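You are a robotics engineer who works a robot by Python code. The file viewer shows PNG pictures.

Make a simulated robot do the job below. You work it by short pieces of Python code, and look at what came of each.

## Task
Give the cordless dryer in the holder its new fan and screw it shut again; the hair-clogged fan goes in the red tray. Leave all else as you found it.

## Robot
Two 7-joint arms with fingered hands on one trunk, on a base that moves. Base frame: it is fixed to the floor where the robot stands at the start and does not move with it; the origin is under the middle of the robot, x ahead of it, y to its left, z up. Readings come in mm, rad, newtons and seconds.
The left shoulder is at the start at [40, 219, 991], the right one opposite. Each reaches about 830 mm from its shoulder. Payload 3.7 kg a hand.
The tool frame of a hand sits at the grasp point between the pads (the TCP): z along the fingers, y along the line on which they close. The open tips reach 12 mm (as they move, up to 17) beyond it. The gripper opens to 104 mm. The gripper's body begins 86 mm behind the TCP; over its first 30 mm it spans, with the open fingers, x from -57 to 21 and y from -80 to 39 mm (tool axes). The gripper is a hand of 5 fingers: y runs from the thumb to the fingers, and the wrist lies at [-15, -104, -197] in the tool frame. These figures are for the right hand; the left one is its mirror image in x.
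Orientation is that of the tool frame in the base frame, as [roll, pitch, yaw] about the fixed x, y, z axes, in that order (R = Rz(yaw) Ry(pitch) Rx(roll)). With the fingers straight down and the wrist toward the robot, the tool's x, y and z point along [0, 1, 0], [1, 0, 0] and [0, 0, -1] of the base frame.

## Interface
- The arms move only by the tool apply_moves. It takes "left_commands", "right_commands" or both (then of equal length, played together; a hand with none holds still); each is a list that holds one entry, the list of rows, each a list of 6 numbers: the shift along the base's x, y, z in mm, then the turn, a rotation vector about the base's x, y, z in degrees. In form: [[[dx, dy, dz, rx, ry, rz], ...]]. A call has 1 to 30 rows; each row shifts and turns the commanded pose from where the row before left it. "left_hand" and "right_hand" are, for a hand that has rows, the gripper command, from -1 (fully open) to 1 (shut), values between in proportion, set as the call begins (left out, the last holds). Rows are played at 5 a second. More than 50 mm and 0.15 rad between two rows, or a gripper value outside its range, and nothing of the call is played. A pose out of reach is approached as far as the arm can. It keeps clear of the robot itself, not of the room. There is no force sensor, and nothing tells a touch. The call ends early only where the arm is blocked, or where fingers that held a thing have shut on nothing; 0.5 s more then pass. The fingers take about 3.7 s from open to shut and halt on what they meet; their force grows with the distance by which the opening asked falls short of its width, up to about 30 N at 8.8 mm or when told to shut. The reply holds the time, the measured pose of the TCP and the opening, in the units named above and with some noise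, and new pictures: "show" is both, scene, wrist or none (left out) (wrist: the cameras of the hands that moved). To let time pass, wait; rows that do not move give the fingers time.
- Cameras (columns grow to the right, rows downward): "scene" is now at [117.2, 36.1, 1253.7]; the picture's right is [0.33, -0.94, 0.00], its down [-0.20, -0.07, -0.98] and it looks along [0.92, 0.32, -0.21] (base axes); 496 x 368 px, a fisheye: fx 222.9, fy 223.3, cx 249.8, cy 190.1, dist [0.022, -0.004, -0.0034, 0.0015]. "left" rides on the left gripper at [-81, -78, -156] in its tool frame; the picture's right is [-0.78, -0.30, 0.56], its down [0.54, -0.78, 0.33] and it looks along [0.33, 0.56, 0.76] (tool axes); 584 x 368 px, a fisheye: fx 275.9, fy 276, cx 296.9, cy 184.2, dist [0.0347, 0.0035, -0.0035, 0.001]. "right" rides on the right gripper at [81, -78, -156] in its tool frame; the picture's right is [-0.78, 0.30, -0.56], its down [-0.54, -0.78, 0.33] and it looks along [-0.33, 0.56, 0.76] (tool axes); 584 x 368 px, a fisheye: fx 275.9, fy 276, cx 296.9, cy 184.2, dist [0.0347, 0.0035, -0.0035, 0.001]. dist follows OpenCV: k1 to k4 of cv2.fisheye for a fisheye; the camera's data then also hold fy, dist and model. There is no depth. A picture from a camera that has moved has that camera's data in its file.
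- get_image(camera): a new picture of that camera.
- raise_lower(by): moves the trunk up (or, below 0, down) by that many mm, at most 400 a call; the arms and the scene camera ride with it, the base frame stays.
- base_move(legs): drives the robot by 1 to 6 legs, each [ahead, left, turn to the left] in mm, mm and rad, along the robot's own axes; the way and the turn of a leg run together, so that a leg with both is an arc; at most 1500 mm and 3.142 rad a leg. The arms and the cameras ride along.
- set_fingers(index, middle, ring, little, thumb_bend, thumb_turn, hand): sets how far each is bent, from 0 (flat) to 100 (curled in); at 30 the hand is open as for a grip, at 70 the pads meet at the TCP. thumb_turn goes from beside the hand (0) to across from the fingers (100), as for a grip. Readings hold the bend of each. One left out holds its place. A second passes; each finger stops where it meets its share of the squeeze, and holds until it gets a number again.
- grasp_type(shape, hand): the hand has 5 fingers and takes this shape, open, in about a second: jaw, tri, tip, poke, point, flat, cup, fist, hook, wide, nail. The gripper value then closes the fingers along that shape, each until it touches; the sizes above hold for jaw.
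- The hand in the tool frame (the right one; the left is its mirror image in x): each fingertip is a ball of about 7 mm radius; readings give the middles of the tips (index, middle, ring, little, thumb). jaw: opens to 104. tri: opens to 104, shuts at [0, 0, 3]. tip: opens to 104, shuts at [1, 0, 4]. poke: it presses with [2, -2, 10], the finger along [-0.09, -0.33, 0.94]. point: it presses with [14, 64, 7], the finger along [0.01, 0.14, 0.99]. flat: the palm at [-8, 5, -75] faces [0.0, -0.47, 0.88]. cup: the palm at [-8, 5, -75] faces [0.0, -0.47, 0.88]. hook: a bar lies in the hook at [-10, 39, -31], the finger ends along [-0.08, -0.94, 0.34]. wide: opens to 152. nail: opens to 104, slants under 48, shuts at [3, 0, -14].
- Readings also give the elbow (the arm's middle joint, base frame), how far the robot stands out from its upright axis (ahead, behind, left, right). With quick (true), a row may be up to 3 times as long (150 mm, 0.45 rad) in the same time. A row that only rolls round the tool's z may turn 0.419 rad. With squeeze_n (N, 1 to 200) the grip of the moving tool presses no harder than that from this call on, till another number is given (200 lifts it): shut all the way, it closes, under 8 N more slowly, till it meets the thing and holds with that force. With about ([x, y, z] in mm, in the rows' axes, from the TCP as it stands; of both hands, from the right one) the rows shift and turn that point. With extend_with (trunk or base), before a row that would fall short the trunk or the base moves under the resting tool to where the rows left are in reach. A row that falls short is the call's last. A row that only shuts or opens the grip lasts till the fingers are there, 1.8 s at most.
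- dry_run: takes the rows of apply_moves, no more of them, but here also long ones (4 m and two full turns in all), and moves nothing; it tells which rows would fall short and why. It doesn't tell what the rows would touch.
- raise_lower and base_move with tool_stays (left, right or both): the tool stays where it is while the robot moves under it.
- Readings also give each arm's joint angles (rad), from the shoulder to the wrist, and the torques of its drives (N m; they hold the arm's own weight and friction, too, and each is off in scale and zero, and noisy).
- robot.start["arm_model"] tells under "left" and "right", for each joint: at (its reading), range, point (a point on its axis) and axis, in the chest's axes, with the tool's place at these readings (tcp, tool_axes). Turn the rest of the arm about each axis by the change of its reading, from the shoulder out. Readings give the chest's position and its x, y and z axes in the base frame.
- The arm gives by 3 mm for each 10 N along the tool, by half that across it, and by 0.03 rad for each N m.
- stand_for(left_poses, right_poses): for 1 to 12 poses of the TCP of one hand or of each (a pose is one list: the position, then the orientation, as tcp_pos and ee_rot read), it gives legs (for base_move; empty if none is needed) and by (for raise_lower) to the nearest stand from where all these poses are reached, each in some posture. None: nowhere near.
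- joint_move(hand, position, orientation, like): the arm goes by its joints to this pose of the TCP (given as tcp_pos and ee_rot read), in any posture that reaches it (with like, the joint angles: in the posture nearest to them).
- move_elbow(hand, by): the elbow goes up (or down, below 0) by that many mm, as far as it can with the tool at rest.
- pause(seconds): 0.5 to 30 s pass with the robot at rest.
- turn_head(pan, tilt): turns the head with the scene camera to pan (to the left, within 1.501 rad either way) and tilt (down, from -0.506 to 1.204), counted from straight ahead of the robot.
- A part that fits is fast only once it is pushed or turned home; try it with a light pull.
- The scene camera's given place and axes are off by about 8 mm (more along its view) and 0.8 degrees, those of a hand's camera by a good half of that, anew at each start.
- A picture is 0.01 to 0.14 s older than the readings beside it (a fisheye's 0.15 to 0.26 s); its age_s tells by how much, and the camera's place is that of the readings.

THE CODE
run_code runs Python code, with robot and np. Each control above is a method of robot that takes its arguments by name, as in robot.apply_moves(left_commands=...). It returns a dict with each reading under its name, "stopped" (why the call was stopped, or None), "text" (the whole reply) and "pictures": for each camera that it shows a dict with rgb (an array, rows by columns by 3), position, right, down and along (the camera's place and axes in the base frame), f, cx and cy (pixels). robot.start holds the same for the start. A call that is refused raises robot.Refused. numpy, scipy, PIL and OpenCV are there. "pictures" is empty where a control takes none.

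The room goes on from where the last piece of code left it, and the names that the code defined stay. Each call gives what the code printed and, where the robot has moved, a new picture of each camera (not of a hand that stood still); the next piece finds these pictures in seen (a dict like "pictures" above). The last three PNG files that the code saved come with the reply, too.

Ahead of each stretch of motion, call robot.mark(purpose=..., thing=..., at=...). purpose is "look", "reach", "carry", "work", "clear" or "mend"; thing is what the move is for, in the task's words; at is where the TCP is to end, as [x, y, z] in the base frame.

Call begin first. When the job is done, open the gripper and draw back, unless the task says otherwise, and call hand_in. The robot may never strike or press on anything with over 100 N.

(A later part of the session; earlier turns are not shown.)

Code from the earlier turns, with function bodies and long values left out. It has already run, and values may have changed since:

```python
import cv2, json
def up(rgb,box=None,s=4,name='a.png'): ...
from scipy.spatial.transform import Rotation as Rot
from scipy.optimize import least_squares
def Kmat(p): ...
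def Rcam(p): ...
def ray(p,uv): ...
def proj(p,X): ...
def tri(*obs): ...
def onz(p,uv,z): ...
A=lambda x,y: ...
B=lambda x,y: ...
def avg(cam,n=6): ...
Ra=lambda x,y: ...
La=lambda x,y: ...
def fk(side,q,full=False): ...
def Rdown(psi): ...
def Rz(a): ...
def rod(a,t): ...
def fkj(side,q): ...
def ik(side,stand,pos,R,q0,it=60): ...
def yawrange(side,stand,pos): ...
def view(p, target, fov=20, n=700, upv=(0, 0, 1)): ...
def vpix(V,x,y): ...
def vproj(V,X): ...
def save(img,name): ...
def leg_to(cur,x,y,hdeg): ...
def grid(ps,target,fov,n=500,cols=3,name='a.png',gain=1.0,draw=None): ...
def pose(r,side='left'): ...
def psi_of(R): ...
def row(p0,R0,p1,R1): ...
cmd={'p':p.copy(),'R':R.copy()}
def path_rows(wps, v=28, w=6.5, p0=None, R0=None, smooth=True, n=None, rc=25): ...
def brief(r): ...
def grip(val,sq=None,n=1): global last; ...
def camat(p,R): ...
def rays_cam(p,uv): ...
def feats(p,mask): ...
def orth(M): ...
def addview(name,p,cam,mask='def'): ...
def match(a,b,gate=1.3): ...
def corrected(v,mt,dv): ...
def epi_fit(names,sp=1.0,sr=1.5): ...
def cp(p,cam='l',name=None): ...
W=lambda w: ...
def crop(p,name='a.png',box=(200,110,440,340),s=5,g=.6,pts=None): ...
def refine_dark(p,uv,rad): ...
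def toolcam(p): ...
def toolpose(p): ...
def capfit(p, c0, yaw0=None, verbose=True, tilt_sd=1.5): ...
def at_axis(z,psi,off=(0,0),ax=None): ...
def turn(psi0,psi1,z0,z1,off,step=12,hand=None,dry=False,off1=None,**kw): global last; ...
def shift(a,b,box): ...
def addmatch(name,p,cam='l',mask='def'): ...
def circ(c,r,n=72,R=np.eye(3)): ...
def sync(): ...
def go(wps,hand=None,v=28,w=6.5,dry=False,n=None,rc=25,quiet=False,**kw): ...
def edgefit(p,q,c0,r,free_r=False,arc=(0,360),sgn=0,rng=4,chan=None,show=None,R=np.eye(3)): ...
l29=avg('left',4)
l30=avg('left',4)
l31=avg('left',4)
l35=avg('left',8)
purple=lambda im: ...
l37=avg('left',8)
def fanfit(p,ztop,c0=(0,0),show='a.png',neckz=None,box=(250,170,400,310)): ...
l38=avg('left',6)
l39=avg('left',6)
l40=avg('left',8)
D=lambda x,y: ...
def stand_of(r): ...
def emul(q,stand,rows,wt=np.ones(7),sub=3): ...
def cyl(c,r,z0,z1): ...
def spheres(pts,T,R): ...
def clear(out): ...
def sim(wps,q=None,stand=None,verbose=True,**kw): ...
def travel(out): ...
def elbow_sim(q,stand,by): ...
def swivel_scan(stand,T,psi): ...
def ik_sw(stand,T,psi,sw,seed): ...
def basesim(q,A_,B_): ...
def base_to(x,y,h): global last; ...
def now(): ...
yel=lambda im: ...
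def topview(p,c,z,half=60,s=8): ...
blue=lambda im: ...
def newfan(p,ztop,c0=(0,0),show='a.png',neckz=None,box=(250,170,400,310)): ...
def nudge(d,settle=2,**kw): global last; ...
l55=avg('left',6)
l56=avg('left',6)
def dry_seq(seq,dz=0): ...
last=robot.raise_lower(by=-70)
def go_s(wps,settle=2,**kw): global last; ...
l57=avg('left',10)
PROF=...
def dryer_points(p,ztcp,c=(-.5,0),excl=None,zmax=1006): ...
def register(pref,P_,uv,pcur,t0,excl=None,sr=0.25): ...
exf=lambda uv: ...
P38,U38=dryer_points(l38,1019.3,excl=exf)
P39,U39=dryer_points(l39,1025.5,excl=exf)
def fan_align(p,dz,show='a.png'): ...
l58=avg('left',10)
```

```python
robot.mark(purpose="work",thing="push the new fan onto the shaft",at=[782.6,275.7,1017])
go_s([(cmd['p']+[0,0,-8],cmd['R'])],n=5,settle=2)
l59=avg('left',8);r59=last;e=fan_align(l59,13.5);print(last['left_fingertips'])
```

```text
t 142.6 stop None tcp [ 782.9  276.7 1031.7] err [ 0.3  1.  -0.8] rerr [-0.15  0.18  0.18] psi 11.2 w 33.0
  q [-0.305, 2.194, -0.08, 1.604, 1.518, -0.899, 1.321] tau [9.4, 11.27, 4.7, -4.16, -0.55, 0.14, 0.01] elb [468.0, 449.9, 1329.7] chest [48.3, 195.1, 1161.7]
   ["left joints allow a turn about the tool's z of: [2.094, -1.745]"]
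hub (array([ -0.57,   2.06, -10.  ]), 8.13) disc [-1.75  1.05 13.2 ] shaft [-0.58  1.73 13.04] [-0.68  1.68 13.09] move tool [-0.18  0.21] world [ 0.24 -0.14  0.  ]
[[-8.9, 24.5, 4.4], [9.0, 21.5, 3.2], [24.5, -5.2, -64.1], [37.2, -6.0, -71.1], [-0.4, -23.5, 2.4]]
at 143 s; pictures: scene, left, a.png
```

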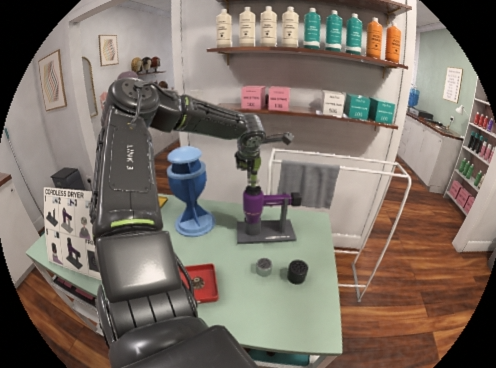

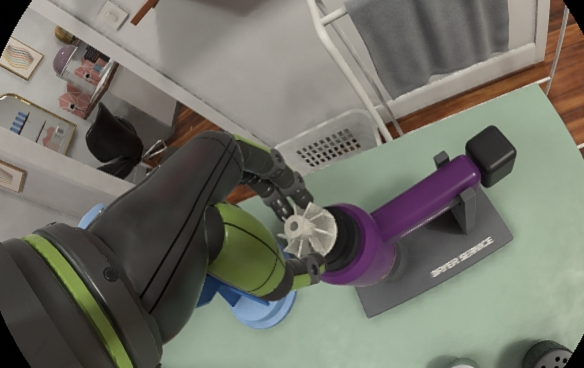

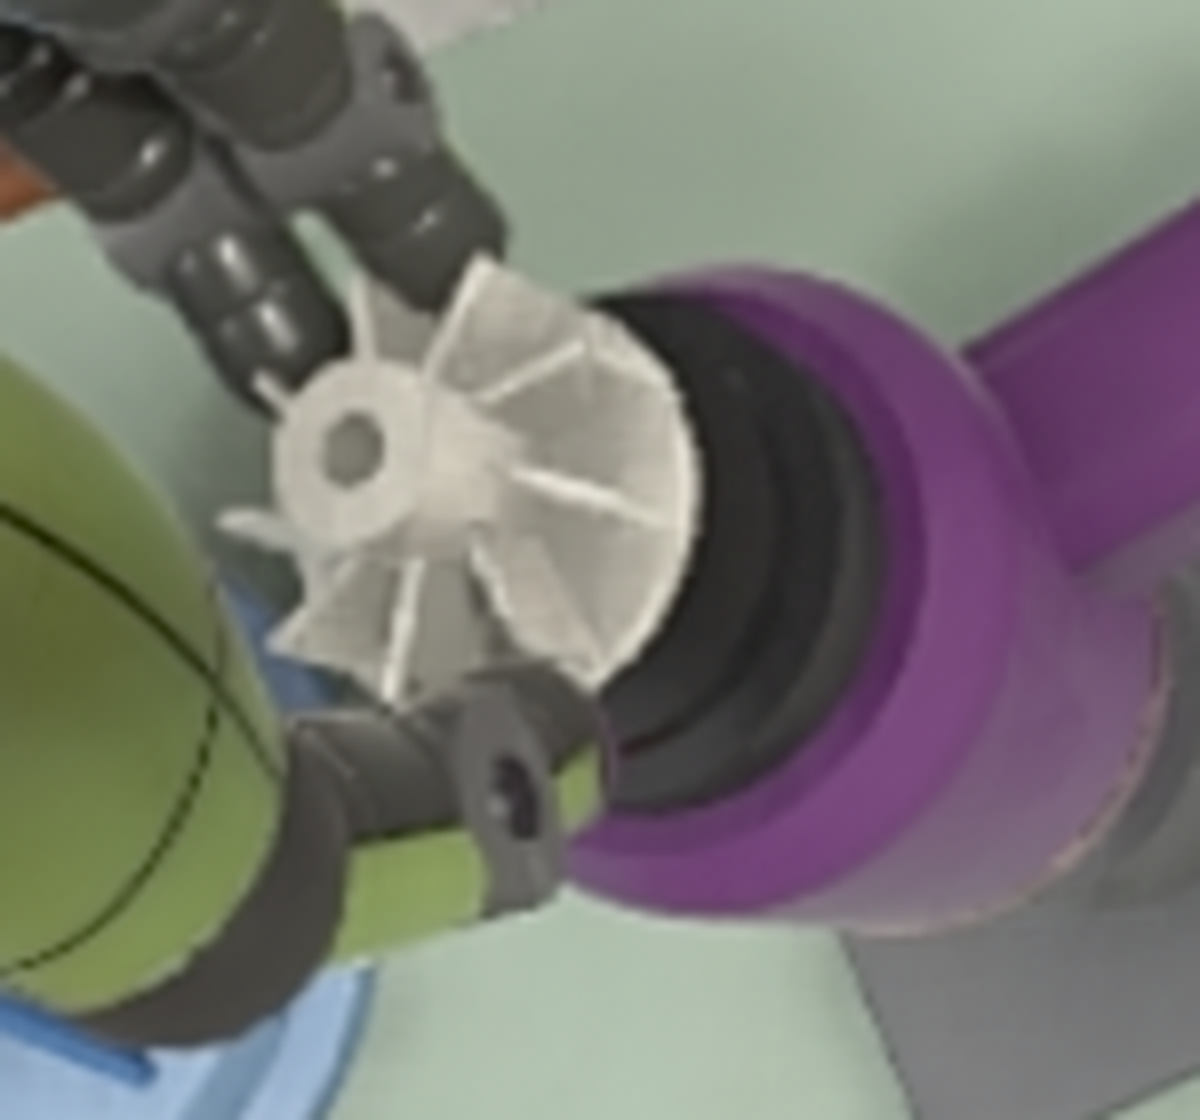

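```python
go_s([(cmd['p']+[0.1,0,-12.5],cmd['R'])],n=5,settle=1)
l60=avg('left',8);r60=last;e=fan_align(l60,0.5);print(last['left_fingertips'])
go_s([(cmd['p']+[0,0,-3.5],cmd['R'])],n=3,settle=2)
l61=avg('left',8);r61=last;e=fan_align(l61,0,'b.png');print(last['left_fingertips'])
```

```text
t 143.9 stop None tcp [ 783.5  276.  1020.6] err [0.8 0.3 0.6] rerr [-0.15  0.18  0.18] psi 11.2 w 32.9
  q [-0.325, 2.187, -0.082, 1.618, 1.491, -0.885, 1.356] tau [9.44, 10.99, 4.66, -3.65, -0.4, 0.15, 0.02] elb [467.3, 450.4, 1326.5] chest [48.4, 195.3, 1161.7]
   ["left joints allow a turn about the tool's z of: [2.094, -1.745]"]
hub (array([ -0.84,   1.99, -10.  ]), 8.41) disc [-1.66  1.11 13.2 ] shaft [-0.1   2.19  2.19] [-0.2   2.16  2.31] move tool [0.21 0.61] world [0.56 0.32 0.  ]
[[-8.9, 24.5, 4.4], [9.6, 23.6, 3.0], [24.5, -5.2, -64.1], [37.2, -6.0, -71.1], [-0.4, -23.5, 2.4]]
t 145.1 stop None tcp [ 784.   276.4 1018.7] err [1.3 0.7 2.2] rerr [-0.24  0.05  0.18] psi 11.2 w 32.9
  q [-0.333, 2.183, -0.08, 1.611, 1.487, -0.878, 1.354] tau [8.35, 9.88, 3.74, -3.71, -0.43, 0.08, -0.04] elb [466.8, 448.4, 1326.0] chest [49.6, 196.0, 1162.0]
   ["left joints allow a turn about the tool's z of: [2.094, -1.745]"]
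hub (array([ -0.18,   2.29, -10.  ]), 8.03) disc [-1.5   1.19 13.2 ] shaft [ 0.18  1.76 -0.29] [-0.    1.64 -0.45] move tool [0.29 0.06] world [0.01 0.29 0.  ]
[[-8.9, 24.5, 4.4], [8.7, 21.8, 2.5], [24.5, -5.2, -64.1], [37.2, -6.0, -71.1], [-0.4, -23.5, 2.4]]
at 145 s; pictures: scene, left, a.png, b.png
```

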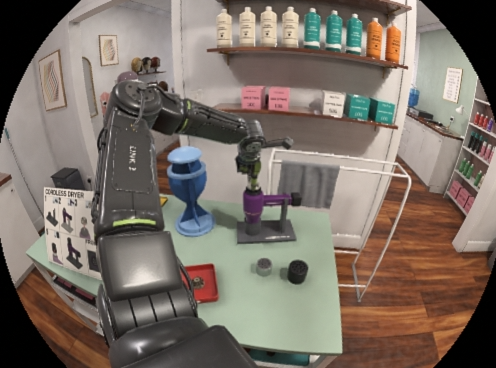

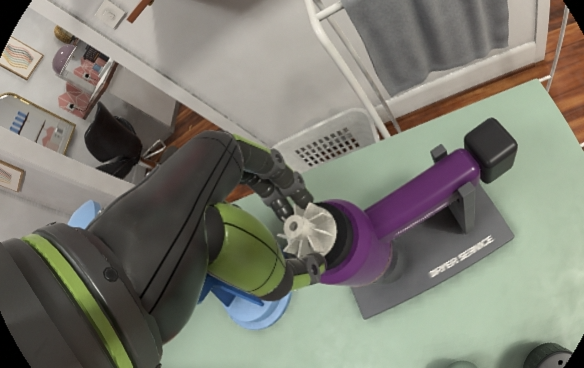

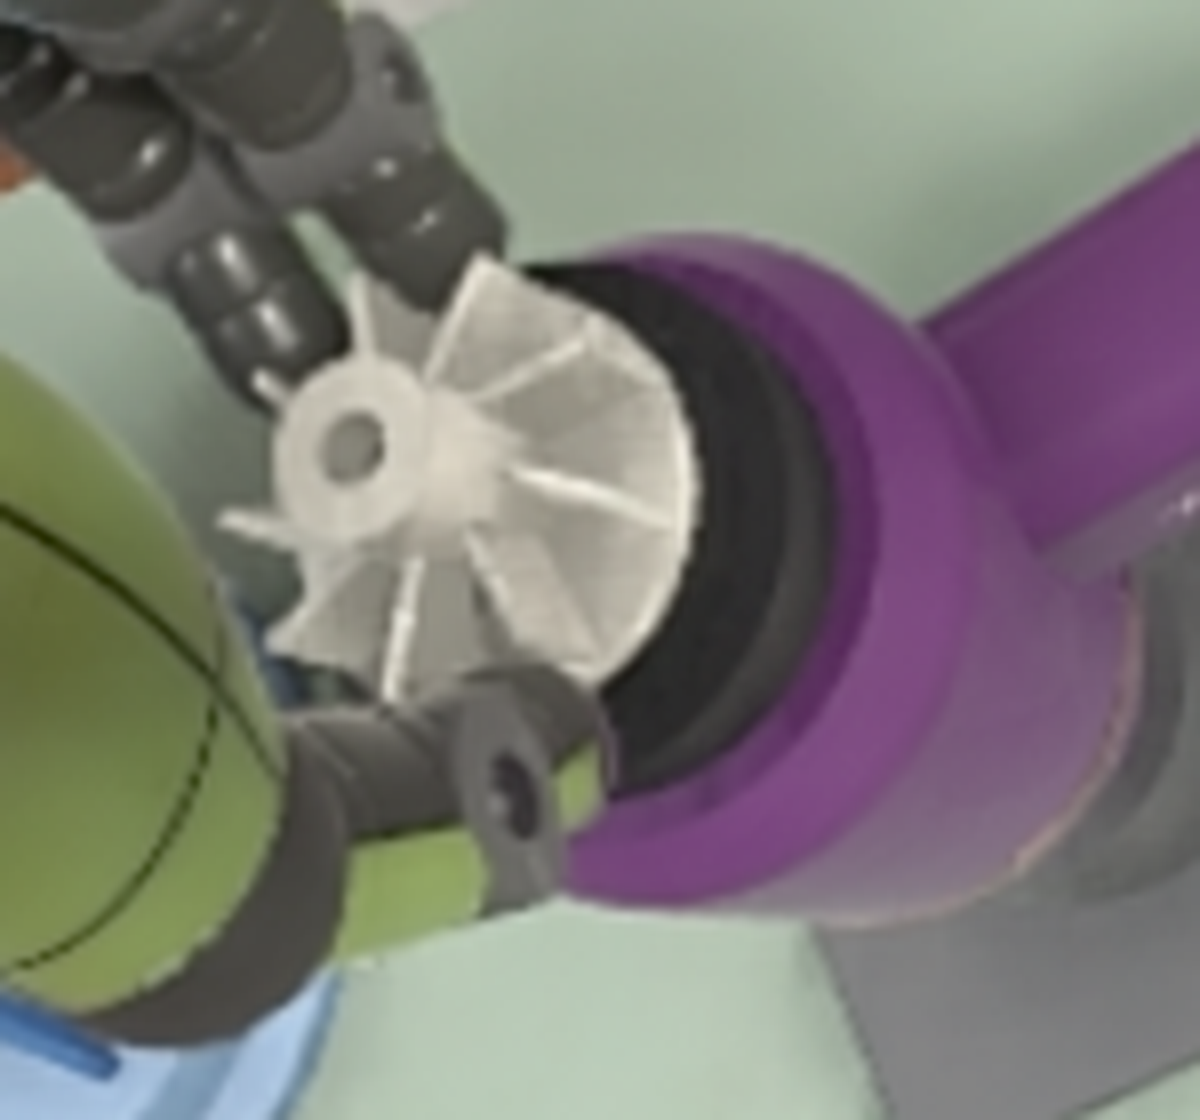

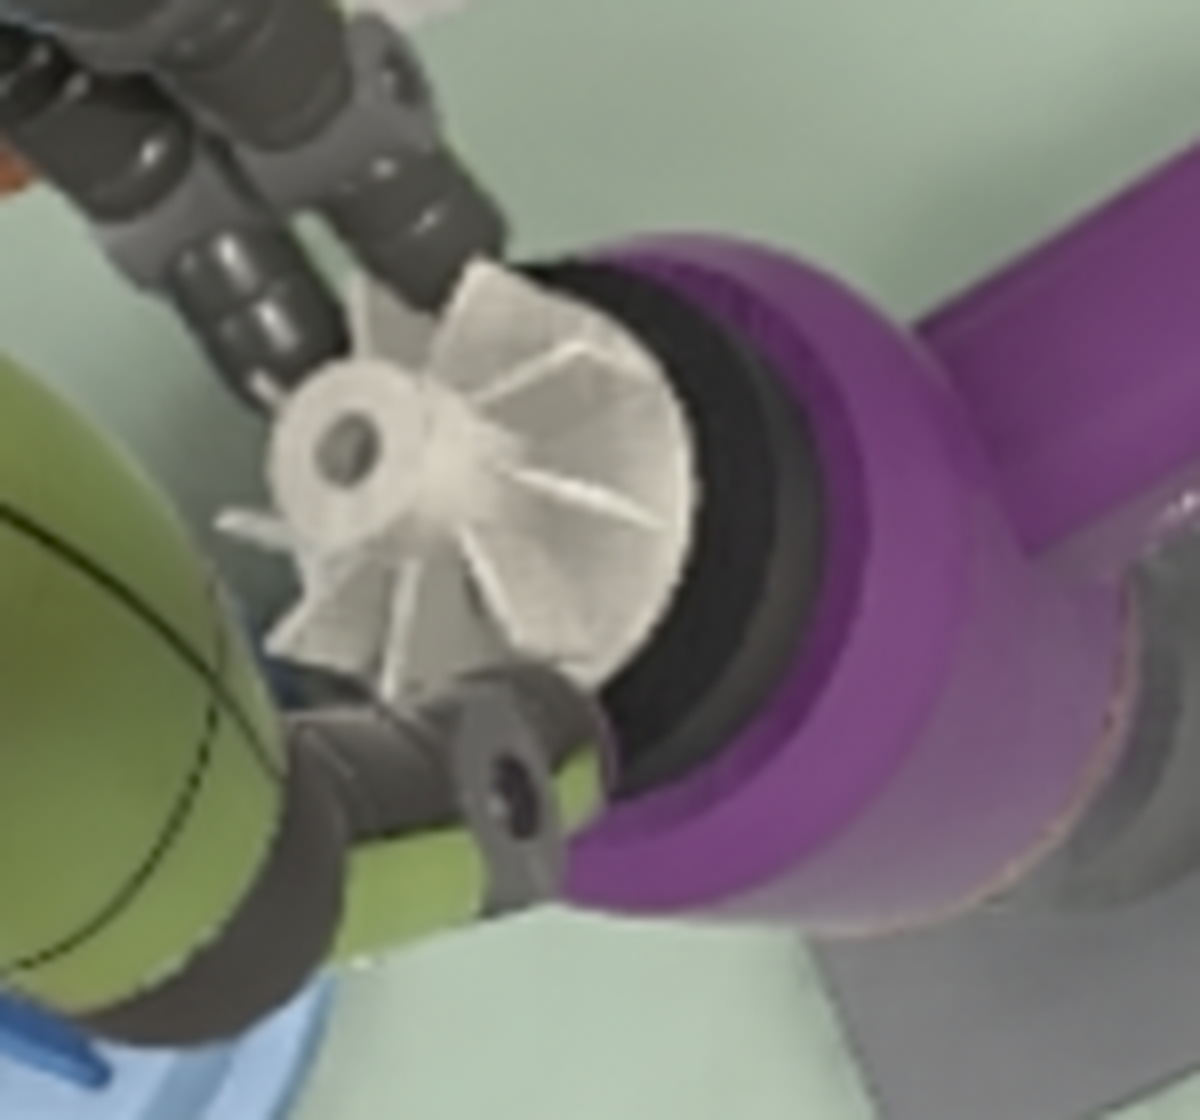

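```python
go_s([(cmd['p']+[0,0,-3],cmd['R'])],n=2,settle=2)
l62=avg('left',8);r62=last;e=fan_align(l62,-.5,'a.png');print(last['left_fingertips'])
```

```text
t 146.0 stop None tcp [ 783.8  276.1 1018.4] err [1.1 0.4 4.9] rerr [-0.14 -0.18  0.13] psi 11.1 w 32.9
  q [-0.333, 2.183, -0.08, 1.613, 1.482, -0.876, 1.36] tau [7.11, 9.45, 3.33, -2.9, -0.11, 0.02, -0.05] elb [470.2, 449.5, 1327.3] chest [49.3, 196.1, 1162.0]
   ["left joints allow a turn about the tool's z of: [2.094, -1.745]"]
hub (array([ -0.17,   2.45, -10.  ]), 8.22) disc [-1.51  1.28 13.2 ] shaft [ 0.19  1.82 -0.47] [-0.07  1.63 -0.78] move tool [ 0.27 -0.  ] world [-0.05  0.27  0.  ]
[[-8.9, 24.5, 4.4], [8.6, 22.8, 2.8], [24.5, -5.2, -64.1], [37.2, -6.0, -71.1], [-0.4, -23.5, 2.4]]
at 146 s; pictures: scene, a.png
```

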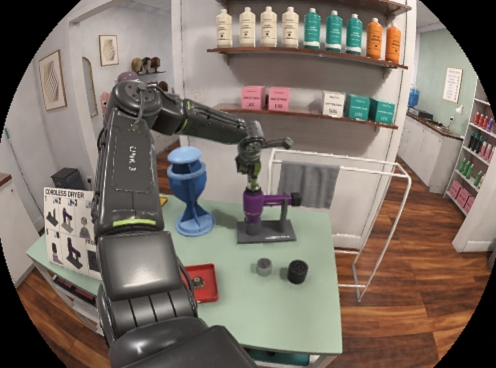

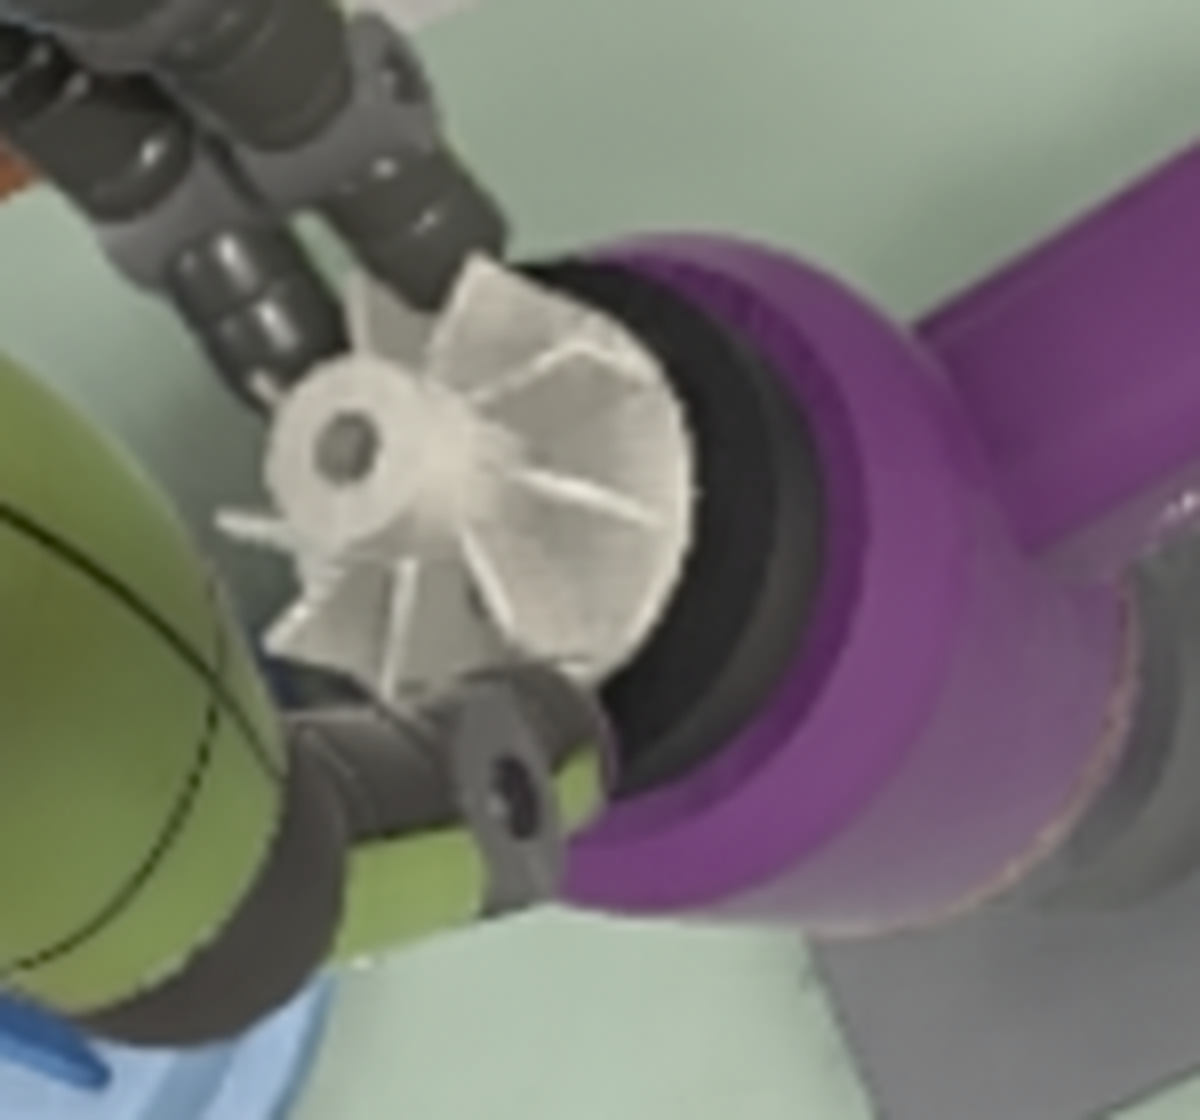

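```python
robot.mark(purpose="clear",thing="the new fan",at=[783,276,1070])
nudge([0,0,4.5],0)
grip(W(56))
l63=avg('left',6);r63=last;fan_align(l63,0,'a.png')
robot.mark(purpose="reach",thing="the dryer's filter cup",at=[609,216,819])
p0=cmd['p'].copy()
wps=[([*p0[:2],1068],11),([690,245,1062],5),([608.7,215.7,880],0),([608.7,215.7,860],0)]
sim(wps)
go(wps,hand=W(70),v=28,rc=18);now()
l64=avg('left',6);r64=last
q=toolcam(l64);f=edgefit(l64,q,[0,0,860-835.5],25.4,False,sgn=0,rng=5);print(f)
crop(l64,'b.png',pts=[proj(q,circ(f[0],f[1]))],g=.9)
```

```text
t 146.6 stop None tcp [ 783.6  276.  1018.8] err [0.9 0.3 0.8] rerr [-0.14  0.12  0.24] psi 11.2 w 32.9
  q [-0.33, 2.183, -0.079, 1.613, 1.487, -0.881, 1.356] tau [9.03, 11.38, 4.52, -3.45, -0.42, 0.07, 0.03] elb [471.2, 449.7, 1329.7] chest [50.2, 195.0, 1161.4]
   ["left joints allow a turn about the tool's z of: [2.094, -1.745]"]
t 148.1 stop None tcp [ 781.6  275.6 1019.2] err [-1.1 -0.1  1.2] rerr [-0.14  0.12  0.24] psi 11.2 w 56.8
  q [-0.332, 2.185, -0.079, 1.614, 1.487, -0.881, 1.356] tau [9.36, 11.11, 4.69, -4.09, -0.58, 0.13, 0.03] elb [471.2, 449.7, 1329.7] chest [50.0, 194.9, 1161.5]
   ["left joints allow a turn about the tool's z of: [2.094, -1.745]"]
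   [48.0, 48.0, 96.0, 97.0, 48.0, 100.0] [[-8.1, 34.5, 4.1], [8.5, 35.9, 3.7], [25.0, -7.1, -58.2], [36.8, -7.3, -63.2], [0.3, -36.8, 2.7]]
hub (array([  0.12,   2.16, -10.  ]), 8.24) disc [-1.32  1.33 13.2 ] shaft [ 0.37  2.09 -0.11] [ 0.17  1.98 -0.3 ] move tool [0.29 0.25] world [0.19 0.33 0.  ]
 q [-0.7   2.05  0.05  2.23  0.68 -1.04  2.17] elb [ 509.  441. 1262.] err 0.0 {'sign': 237, 'wig': 112, 'dryer': 32, 'table': 80}
t 151.5 stop None tcp [608.2 213.9 860. ] err [-0.5 -1.8  0. ] rerr [-0.06  0.38  0.24] psi 0.2 w 69.8
  q [-0.698, 2.058, 0.065, 2.231, 0.7, -1.045, 2.166] tau [8.99, 6.98, 3.73, -0.68, -0.57, -0.44, -0.03] elb [505.7, 440.2, 1262.0] chest [49.8, 194.6, 1161.7]
   ["left joints allow a turn about the tool's z of: [6.283, -1.745]"]
clear now {'sign': 240, 'wig': 219, 'dryer': 79, 'table': 82}
(array([-0.97,  0.04, 24.5 ]), 25.4, 0.32)
at 152 s; pictures: scene, left, a.png, b.png
```

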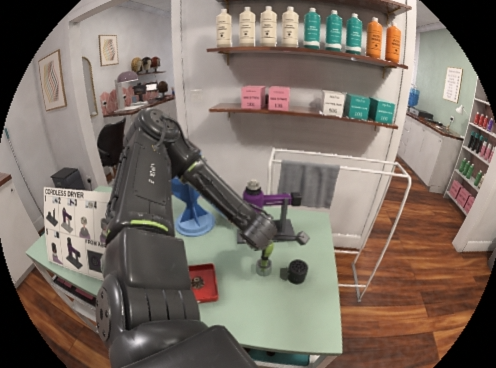

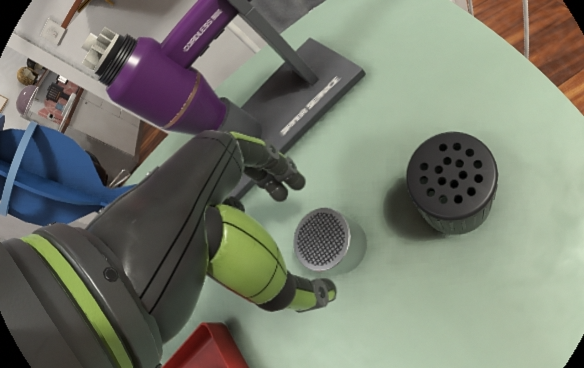

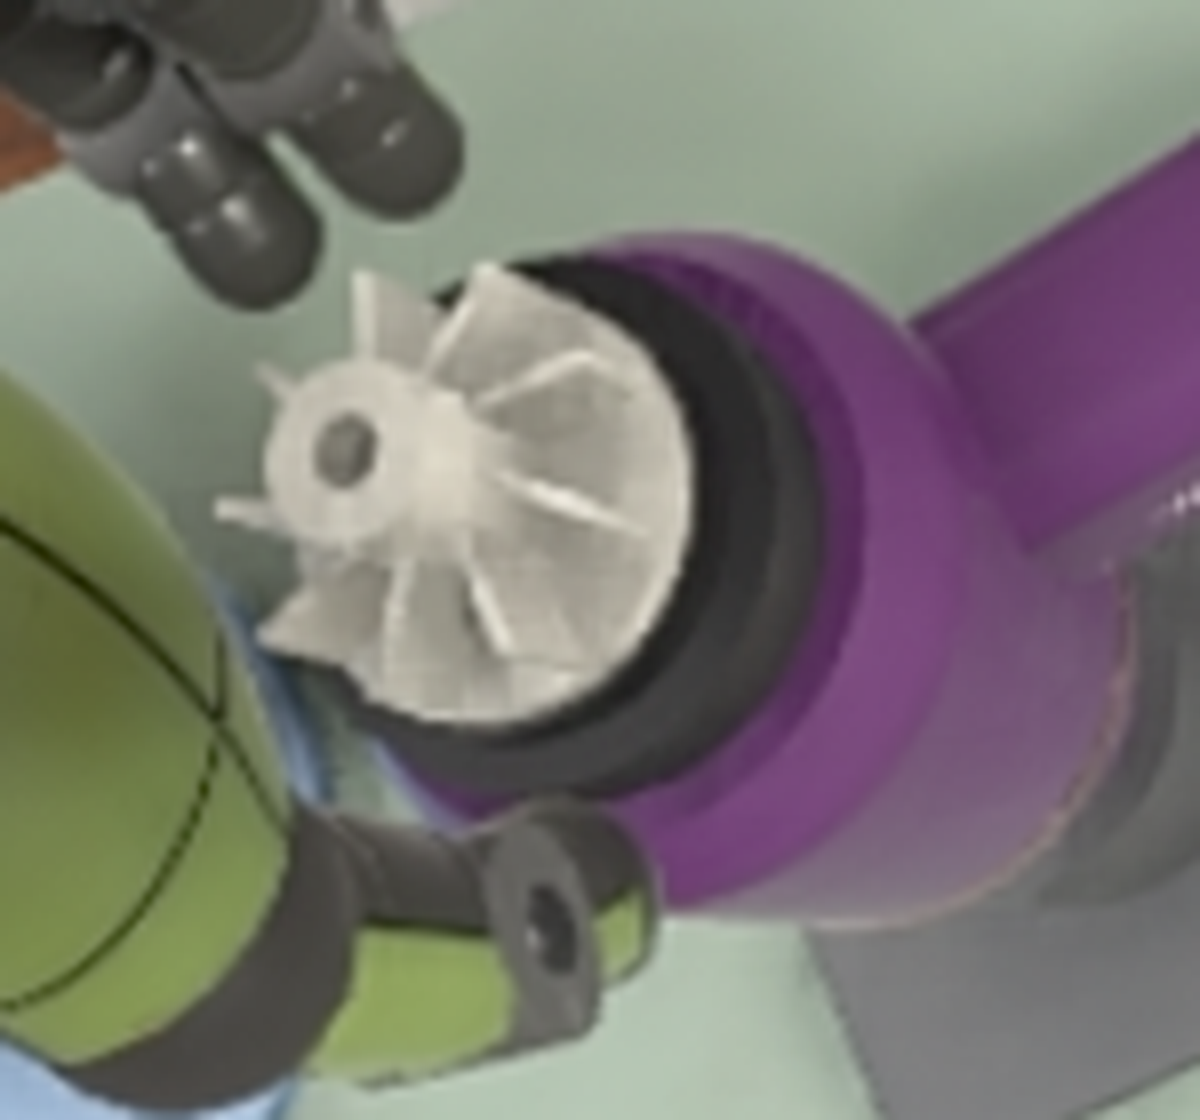

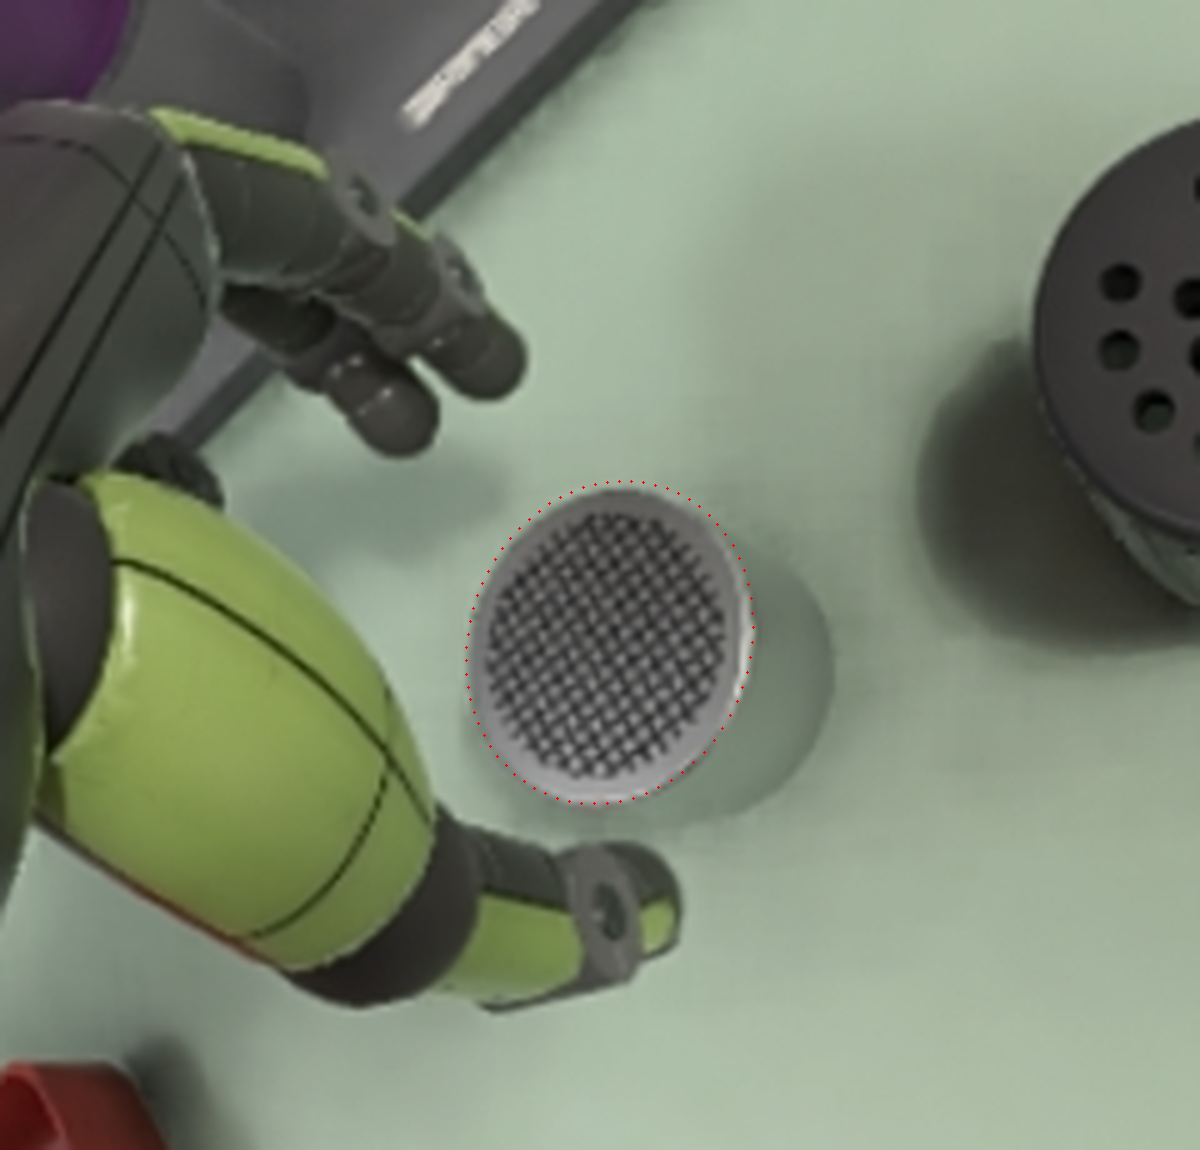

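```python
go_s([([608.9,215.4,818.3],0)],hand=W(66),v=16,settle=1)
l65=avg('left',8);r65=last
print(shift(l35,l65,(268,195,322,255)))
def filt(p,z=-16.5):
    q=toolcam(p);return edgefit(p,q,[0,0,z],25.4,False,sgn=-1,rng=3,arc=(160,275)),edgefit(p,q,[0,0,z+35.5],25.4,False,sgn=0,rng=3,arc=(150,245))
for pp in(l29,l30,l35,l65):print(filt(pp))
px=grid([cp(l35),cp(l65)],[785,274.5,1005],16,n=750,name='b.png',gain=1.3)
crop(l65,'a.png',g=.8)
```

```text
t 152.7 stop None tcp [607.7 214.6 817.8] err [-1.2 -0.8 -0.5] rerr [-0.06  0.38  0.24] psi 0.2 w 65.4
  q [-0.929, 2.058, 0.169, 2.166, 0.583, -1.035, 2.262] tau [9.35, 6.07, 3.67, -0.35, -0.5, -0.37, 0.01] elb [518.7, 424.3, 1237.3] chest [49.8, 194.7, 1161.5]
   ["left joints allow a turn about the tool's z of: [2.793, -1.745]"]
(array([-0.05, -0.3 ]), 0.965)
((array([ -0.65,  -1.41, -16.5 ]), 25.4, 0.15), (array([-0.08, -1.58, 19.  ]), 25.4, 0.08))
((array([ -0.72,   0.01, -16.5 ]), 25.4, 0.11), (array([-0.47, -0.2 , 19.  ]), 25.4, 0.08))
((array([ -0.72,  -0.29, -16.5 ]), 25.4, 0.14), (array([-0.53, -0.58, 19.  ]), 25.4, 0.21))
((array([ -0.75,   0.16, -16.5 ]), 25.4, 0.09), (array([-0.6 , -0.04, 19.  ]), 25.4, 0.14))
at 153 s; pictures: scene, left, b.png, a.png
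```

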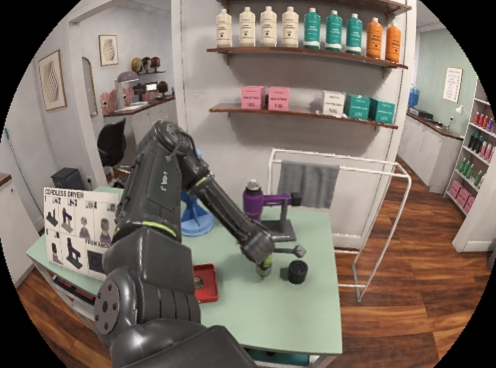

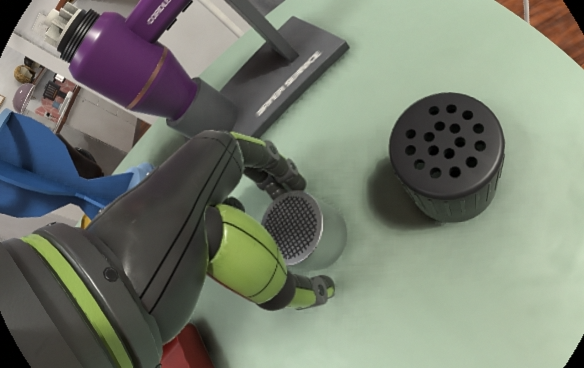

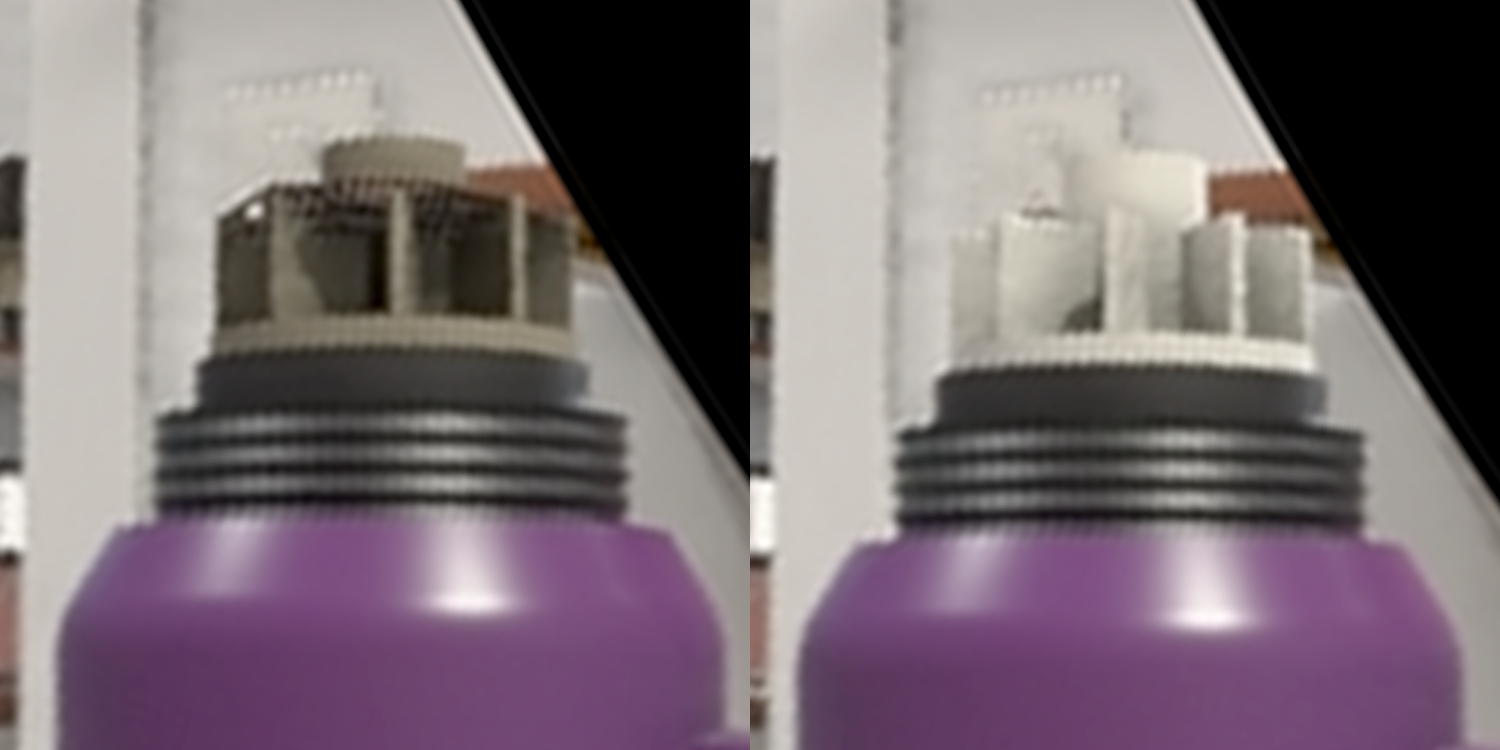

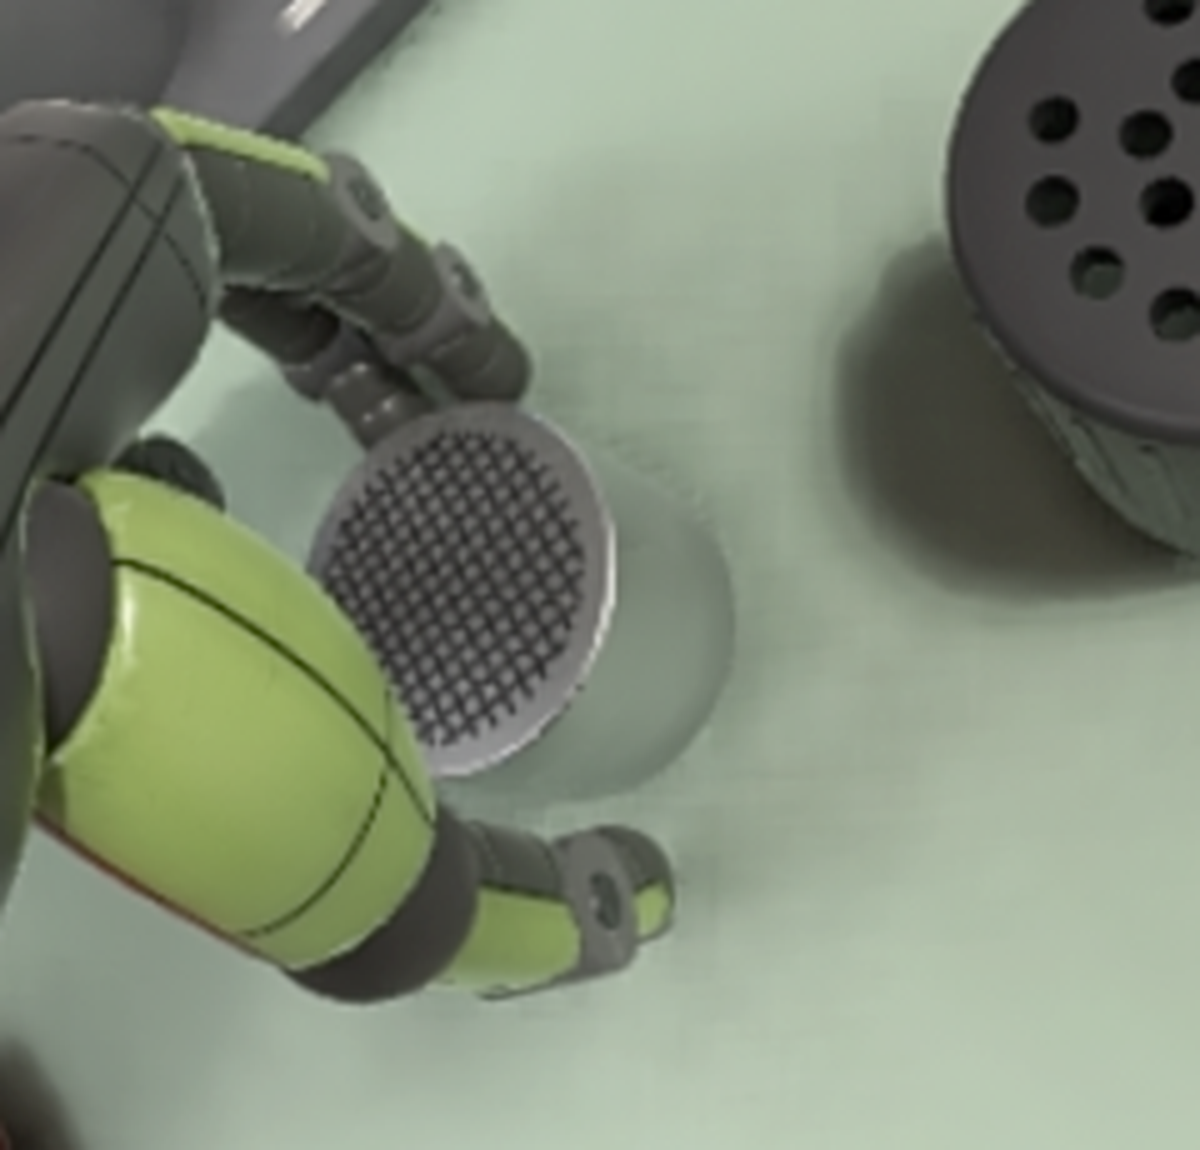

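```python
grip(1,sq=15)
robot.mark(purpose="carry",thing="the filter cup back over the new fan",at=[784.5,276,1018])
wps=[([608.9,215.4,870],0),([690,245,1075],0),([784.5,276,1075],0),([784.5,276,1046],0)]
sim(wps)
go_s(wps,v=26,rc=16,settle=2)
l66=avg('left',8);r66=last
exfl=lambda uv:(np.hypot(uv[:,0]-316,(uv[:,1]-237))<36)|((uv[:,0]<335)&(uv[:,1]>250))|(uv[:,0]<324)
P30,U30=dryer_points(l30,1019,excl=exfl,zmax=1000);P31,U31=dryer_points(l31,1026,excl=exfl,zmax=1000)
x31,T31,_=register(l30,P30,U30,l31,[0,0,7],exfl);print(x31.round(2),filt(l31))
def filt_align(p,dz,show='a.png'):
    f=filt(p);x,T,_=register(l30,P30,U30,p,[0,0,dz],exfl);a=T([0,0,13])-[0,0,13]
    x,T,_=register(l31,P31,U31,p,[0,0,dz-7],exfl);b=T(T31([0,0,13]))-[0,0,13]
    e=((a+b)/2)[:2]-(f[1][0][:2]-[-.47,-.2])
    print(f,'axis',a.round(2),b.round(2),'move tool',e.round(2),'world',(cmd['R']@np.r_[e,0]).round(2));crop(p,show,g=.8);return cmd['R']@np.r_[e,0]
e=filt_align(l66,27)
```

```text
t 154.4 stop None tcp [607.8 214.6 818. ] err [-1.1 -0.8 -0.3] rerr [-0.06  0.38  0.24] psi 0.2 w 42.0
  q [-0.929, 2.058, 0.169, 2.166, 0.583, -1.035, 2.262] tau [9.12, 5.95, 3.62, -0.25, -0.43, -0.41, -0.01] elb [518.7, 424.3, 1237.3] chest [49.7, 194.7, 1161.5]
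   ["left joints allow a turn about the tool's z of: [2.793, -1.745]"]
   [54.0, 54.0, 98.0, 99.0, 55.0, 100.0] [[-9.2, 28.1, 4.1], [9.1, 28.5, 4.6], [24.3, -6.9, -59.6], [35.8, -8.8, -66.3], [0.0, -30.2, 2.5]]
 q [-0.21  2.14 -0.11  1.59  1.57 -0.84  1.05] elb [ 461.  469. 1324.] err 0.0 {'sign': 231, 'wig': 121, 'dryer': 44, 'table': 52}
t 158.6 stop None tcp [ 783.6  277.1 1047.5] err [-0.9  1.1  1.5] rerr [-0.06  0.38  0.24] psi 0.2 w 41.0
  q [-0.215, 2.161, -0.117, 1.588, 1.597, -0.834, 1.044] tau [8.29, 12.17, 5.18, -4.47, -0.42, 0.29, -0.01] elb [455.7, 466.6, 1326.6] chest [50.0, 195.1, 1161.1]
   ["left joints allow a turn about the tool's z of: [1.92, -1.92]"]
[ 0.71 -0.61  5.55  0.15 -0.03  0.05  1.02 -0.08] ((array([ -0.88,   0.05, -16.5 ]), 25.4, 0.16), (array([-0.56, -0.51, 19.  ]), 25.4, 0.09))
((array([  0.25,  -0.62, -16.5 ]), 25.4, 0.11), (array([-0.36, -0.63, 19.  ]), 25.4, 0.15)) axis [-2.05  2.55 27.06] [-2.08  2.52 27.15] move tool [-2.18  2.96] world [ 2.96 -2.18  0.  ]
at 159 s; pictures: scene, left, a.png
```

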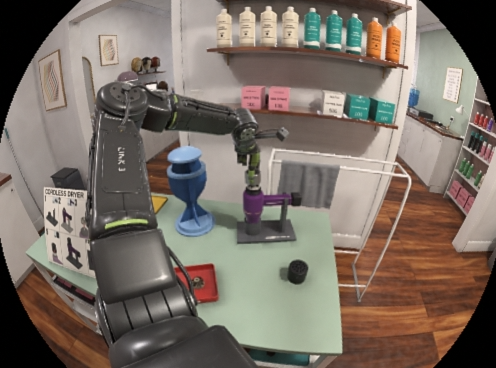

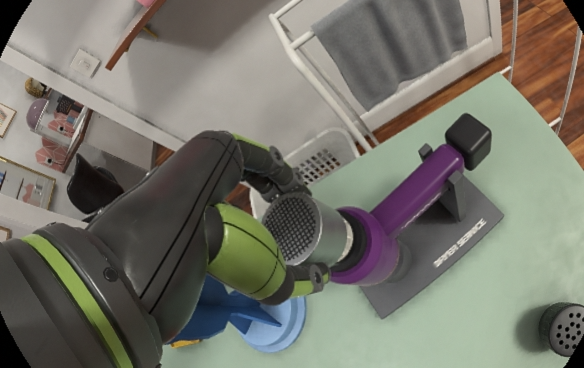

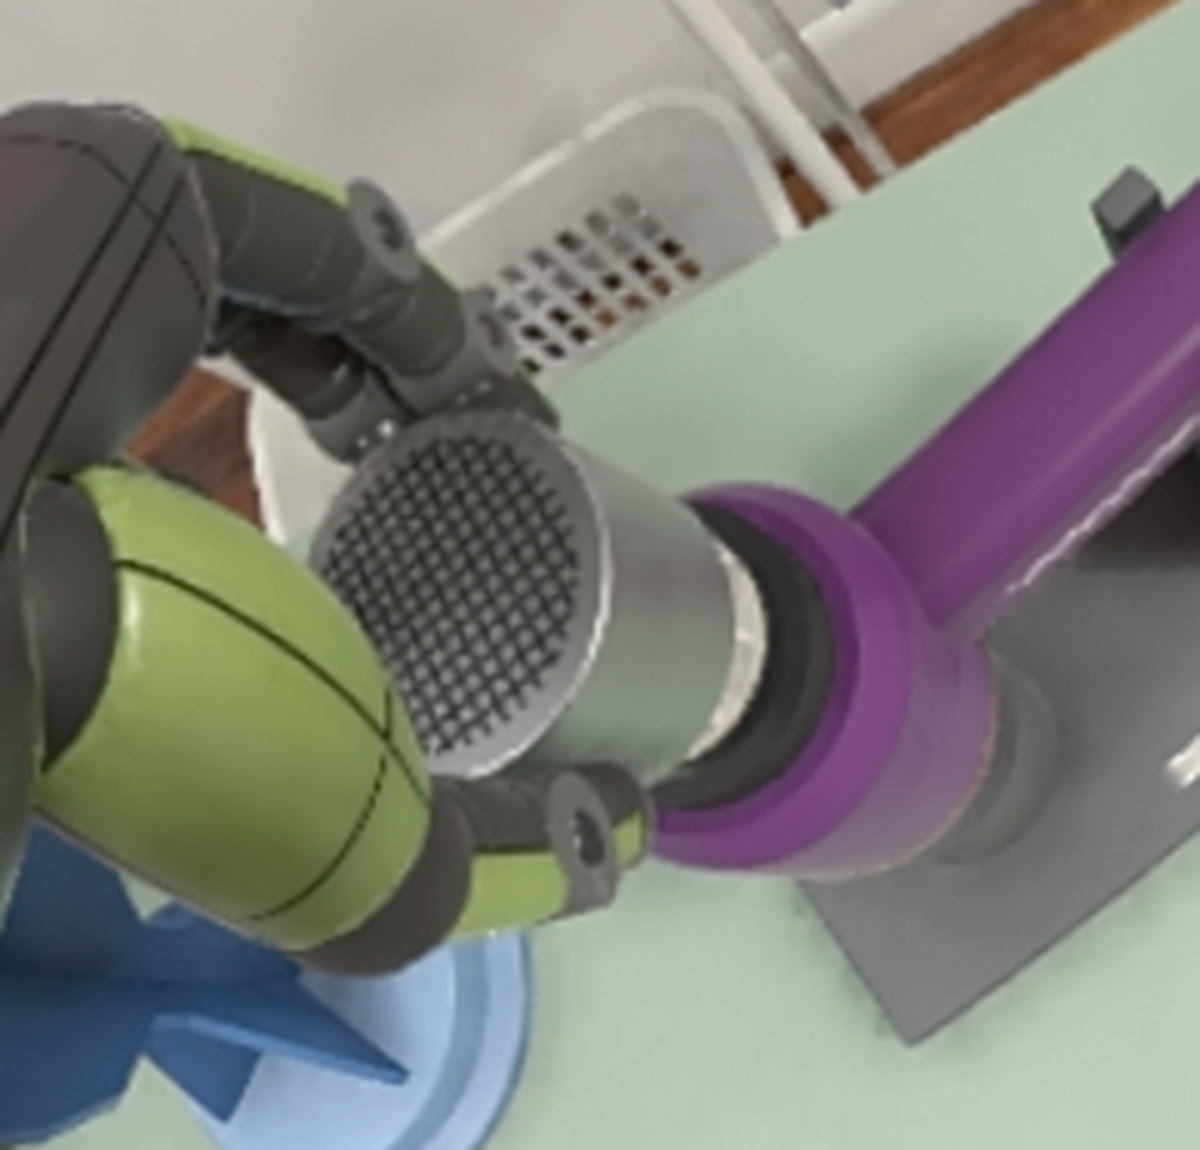

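```python
x,T,_=register(l30,P30,U30,l29,[0,0,0],exfl);a=T([0,0,13])-[0,0,13];rel29=np.array([-.08+.47,-1.58+.2])-a[:2];print(a.round(2),'filter as found, relative to gripped',rel29.round(2))
e1=e+cmd['R']@np.r_[rel29*.7,0];print(e1)
p0=cmd['p']+[e1[0],e1[1],0]
go_s([(p0+[0,0,-2],0),(p0+[0,0,-18],0)],v=3.5,rc=1,settle=2)
l67=avg('left',8);r67=last;e=filt_align(l67,9)
```

```text
[ 0.1  -0.47  0.17] filter as found, relative to gripped [ 0.29 -0.91]
[ 2.32426268 -1.97087613  0.        ]
t 160.5 stop None tcp [ 787.2  274.8 1027.7] err [ 0.4  0.8 -0.3] rerr [-0.06  0.38  0.24] psi 0.2 w 41.0
  q [-0.267, 2.149, -0.106, 1.585, 1.564, -0.801, 1.08] tau [9.41, 11.91, 4.95, -3.94, -0.47, 0.31, 0.04] elb [463.7, 461.9, 1319.8] chest [50.0, 195.1, 1161.1]
   ["left joints allow a turn about the tool's z of: [1.745, -1.92]"]
((array([  0.24,  -0.6 , -16.5 ]), 25.4, 0.12), (array([-0.4 , -0.88, 19.  ]), 25.4, 0.14)) axis [ 0.12 -2.03  8.69] [ 0.05 -2.04  8.62] move tool [ 0.02 -1.35] world [-1.35  0.02  0.  ]
at 161 s; pictures: scene, left, a.png
```

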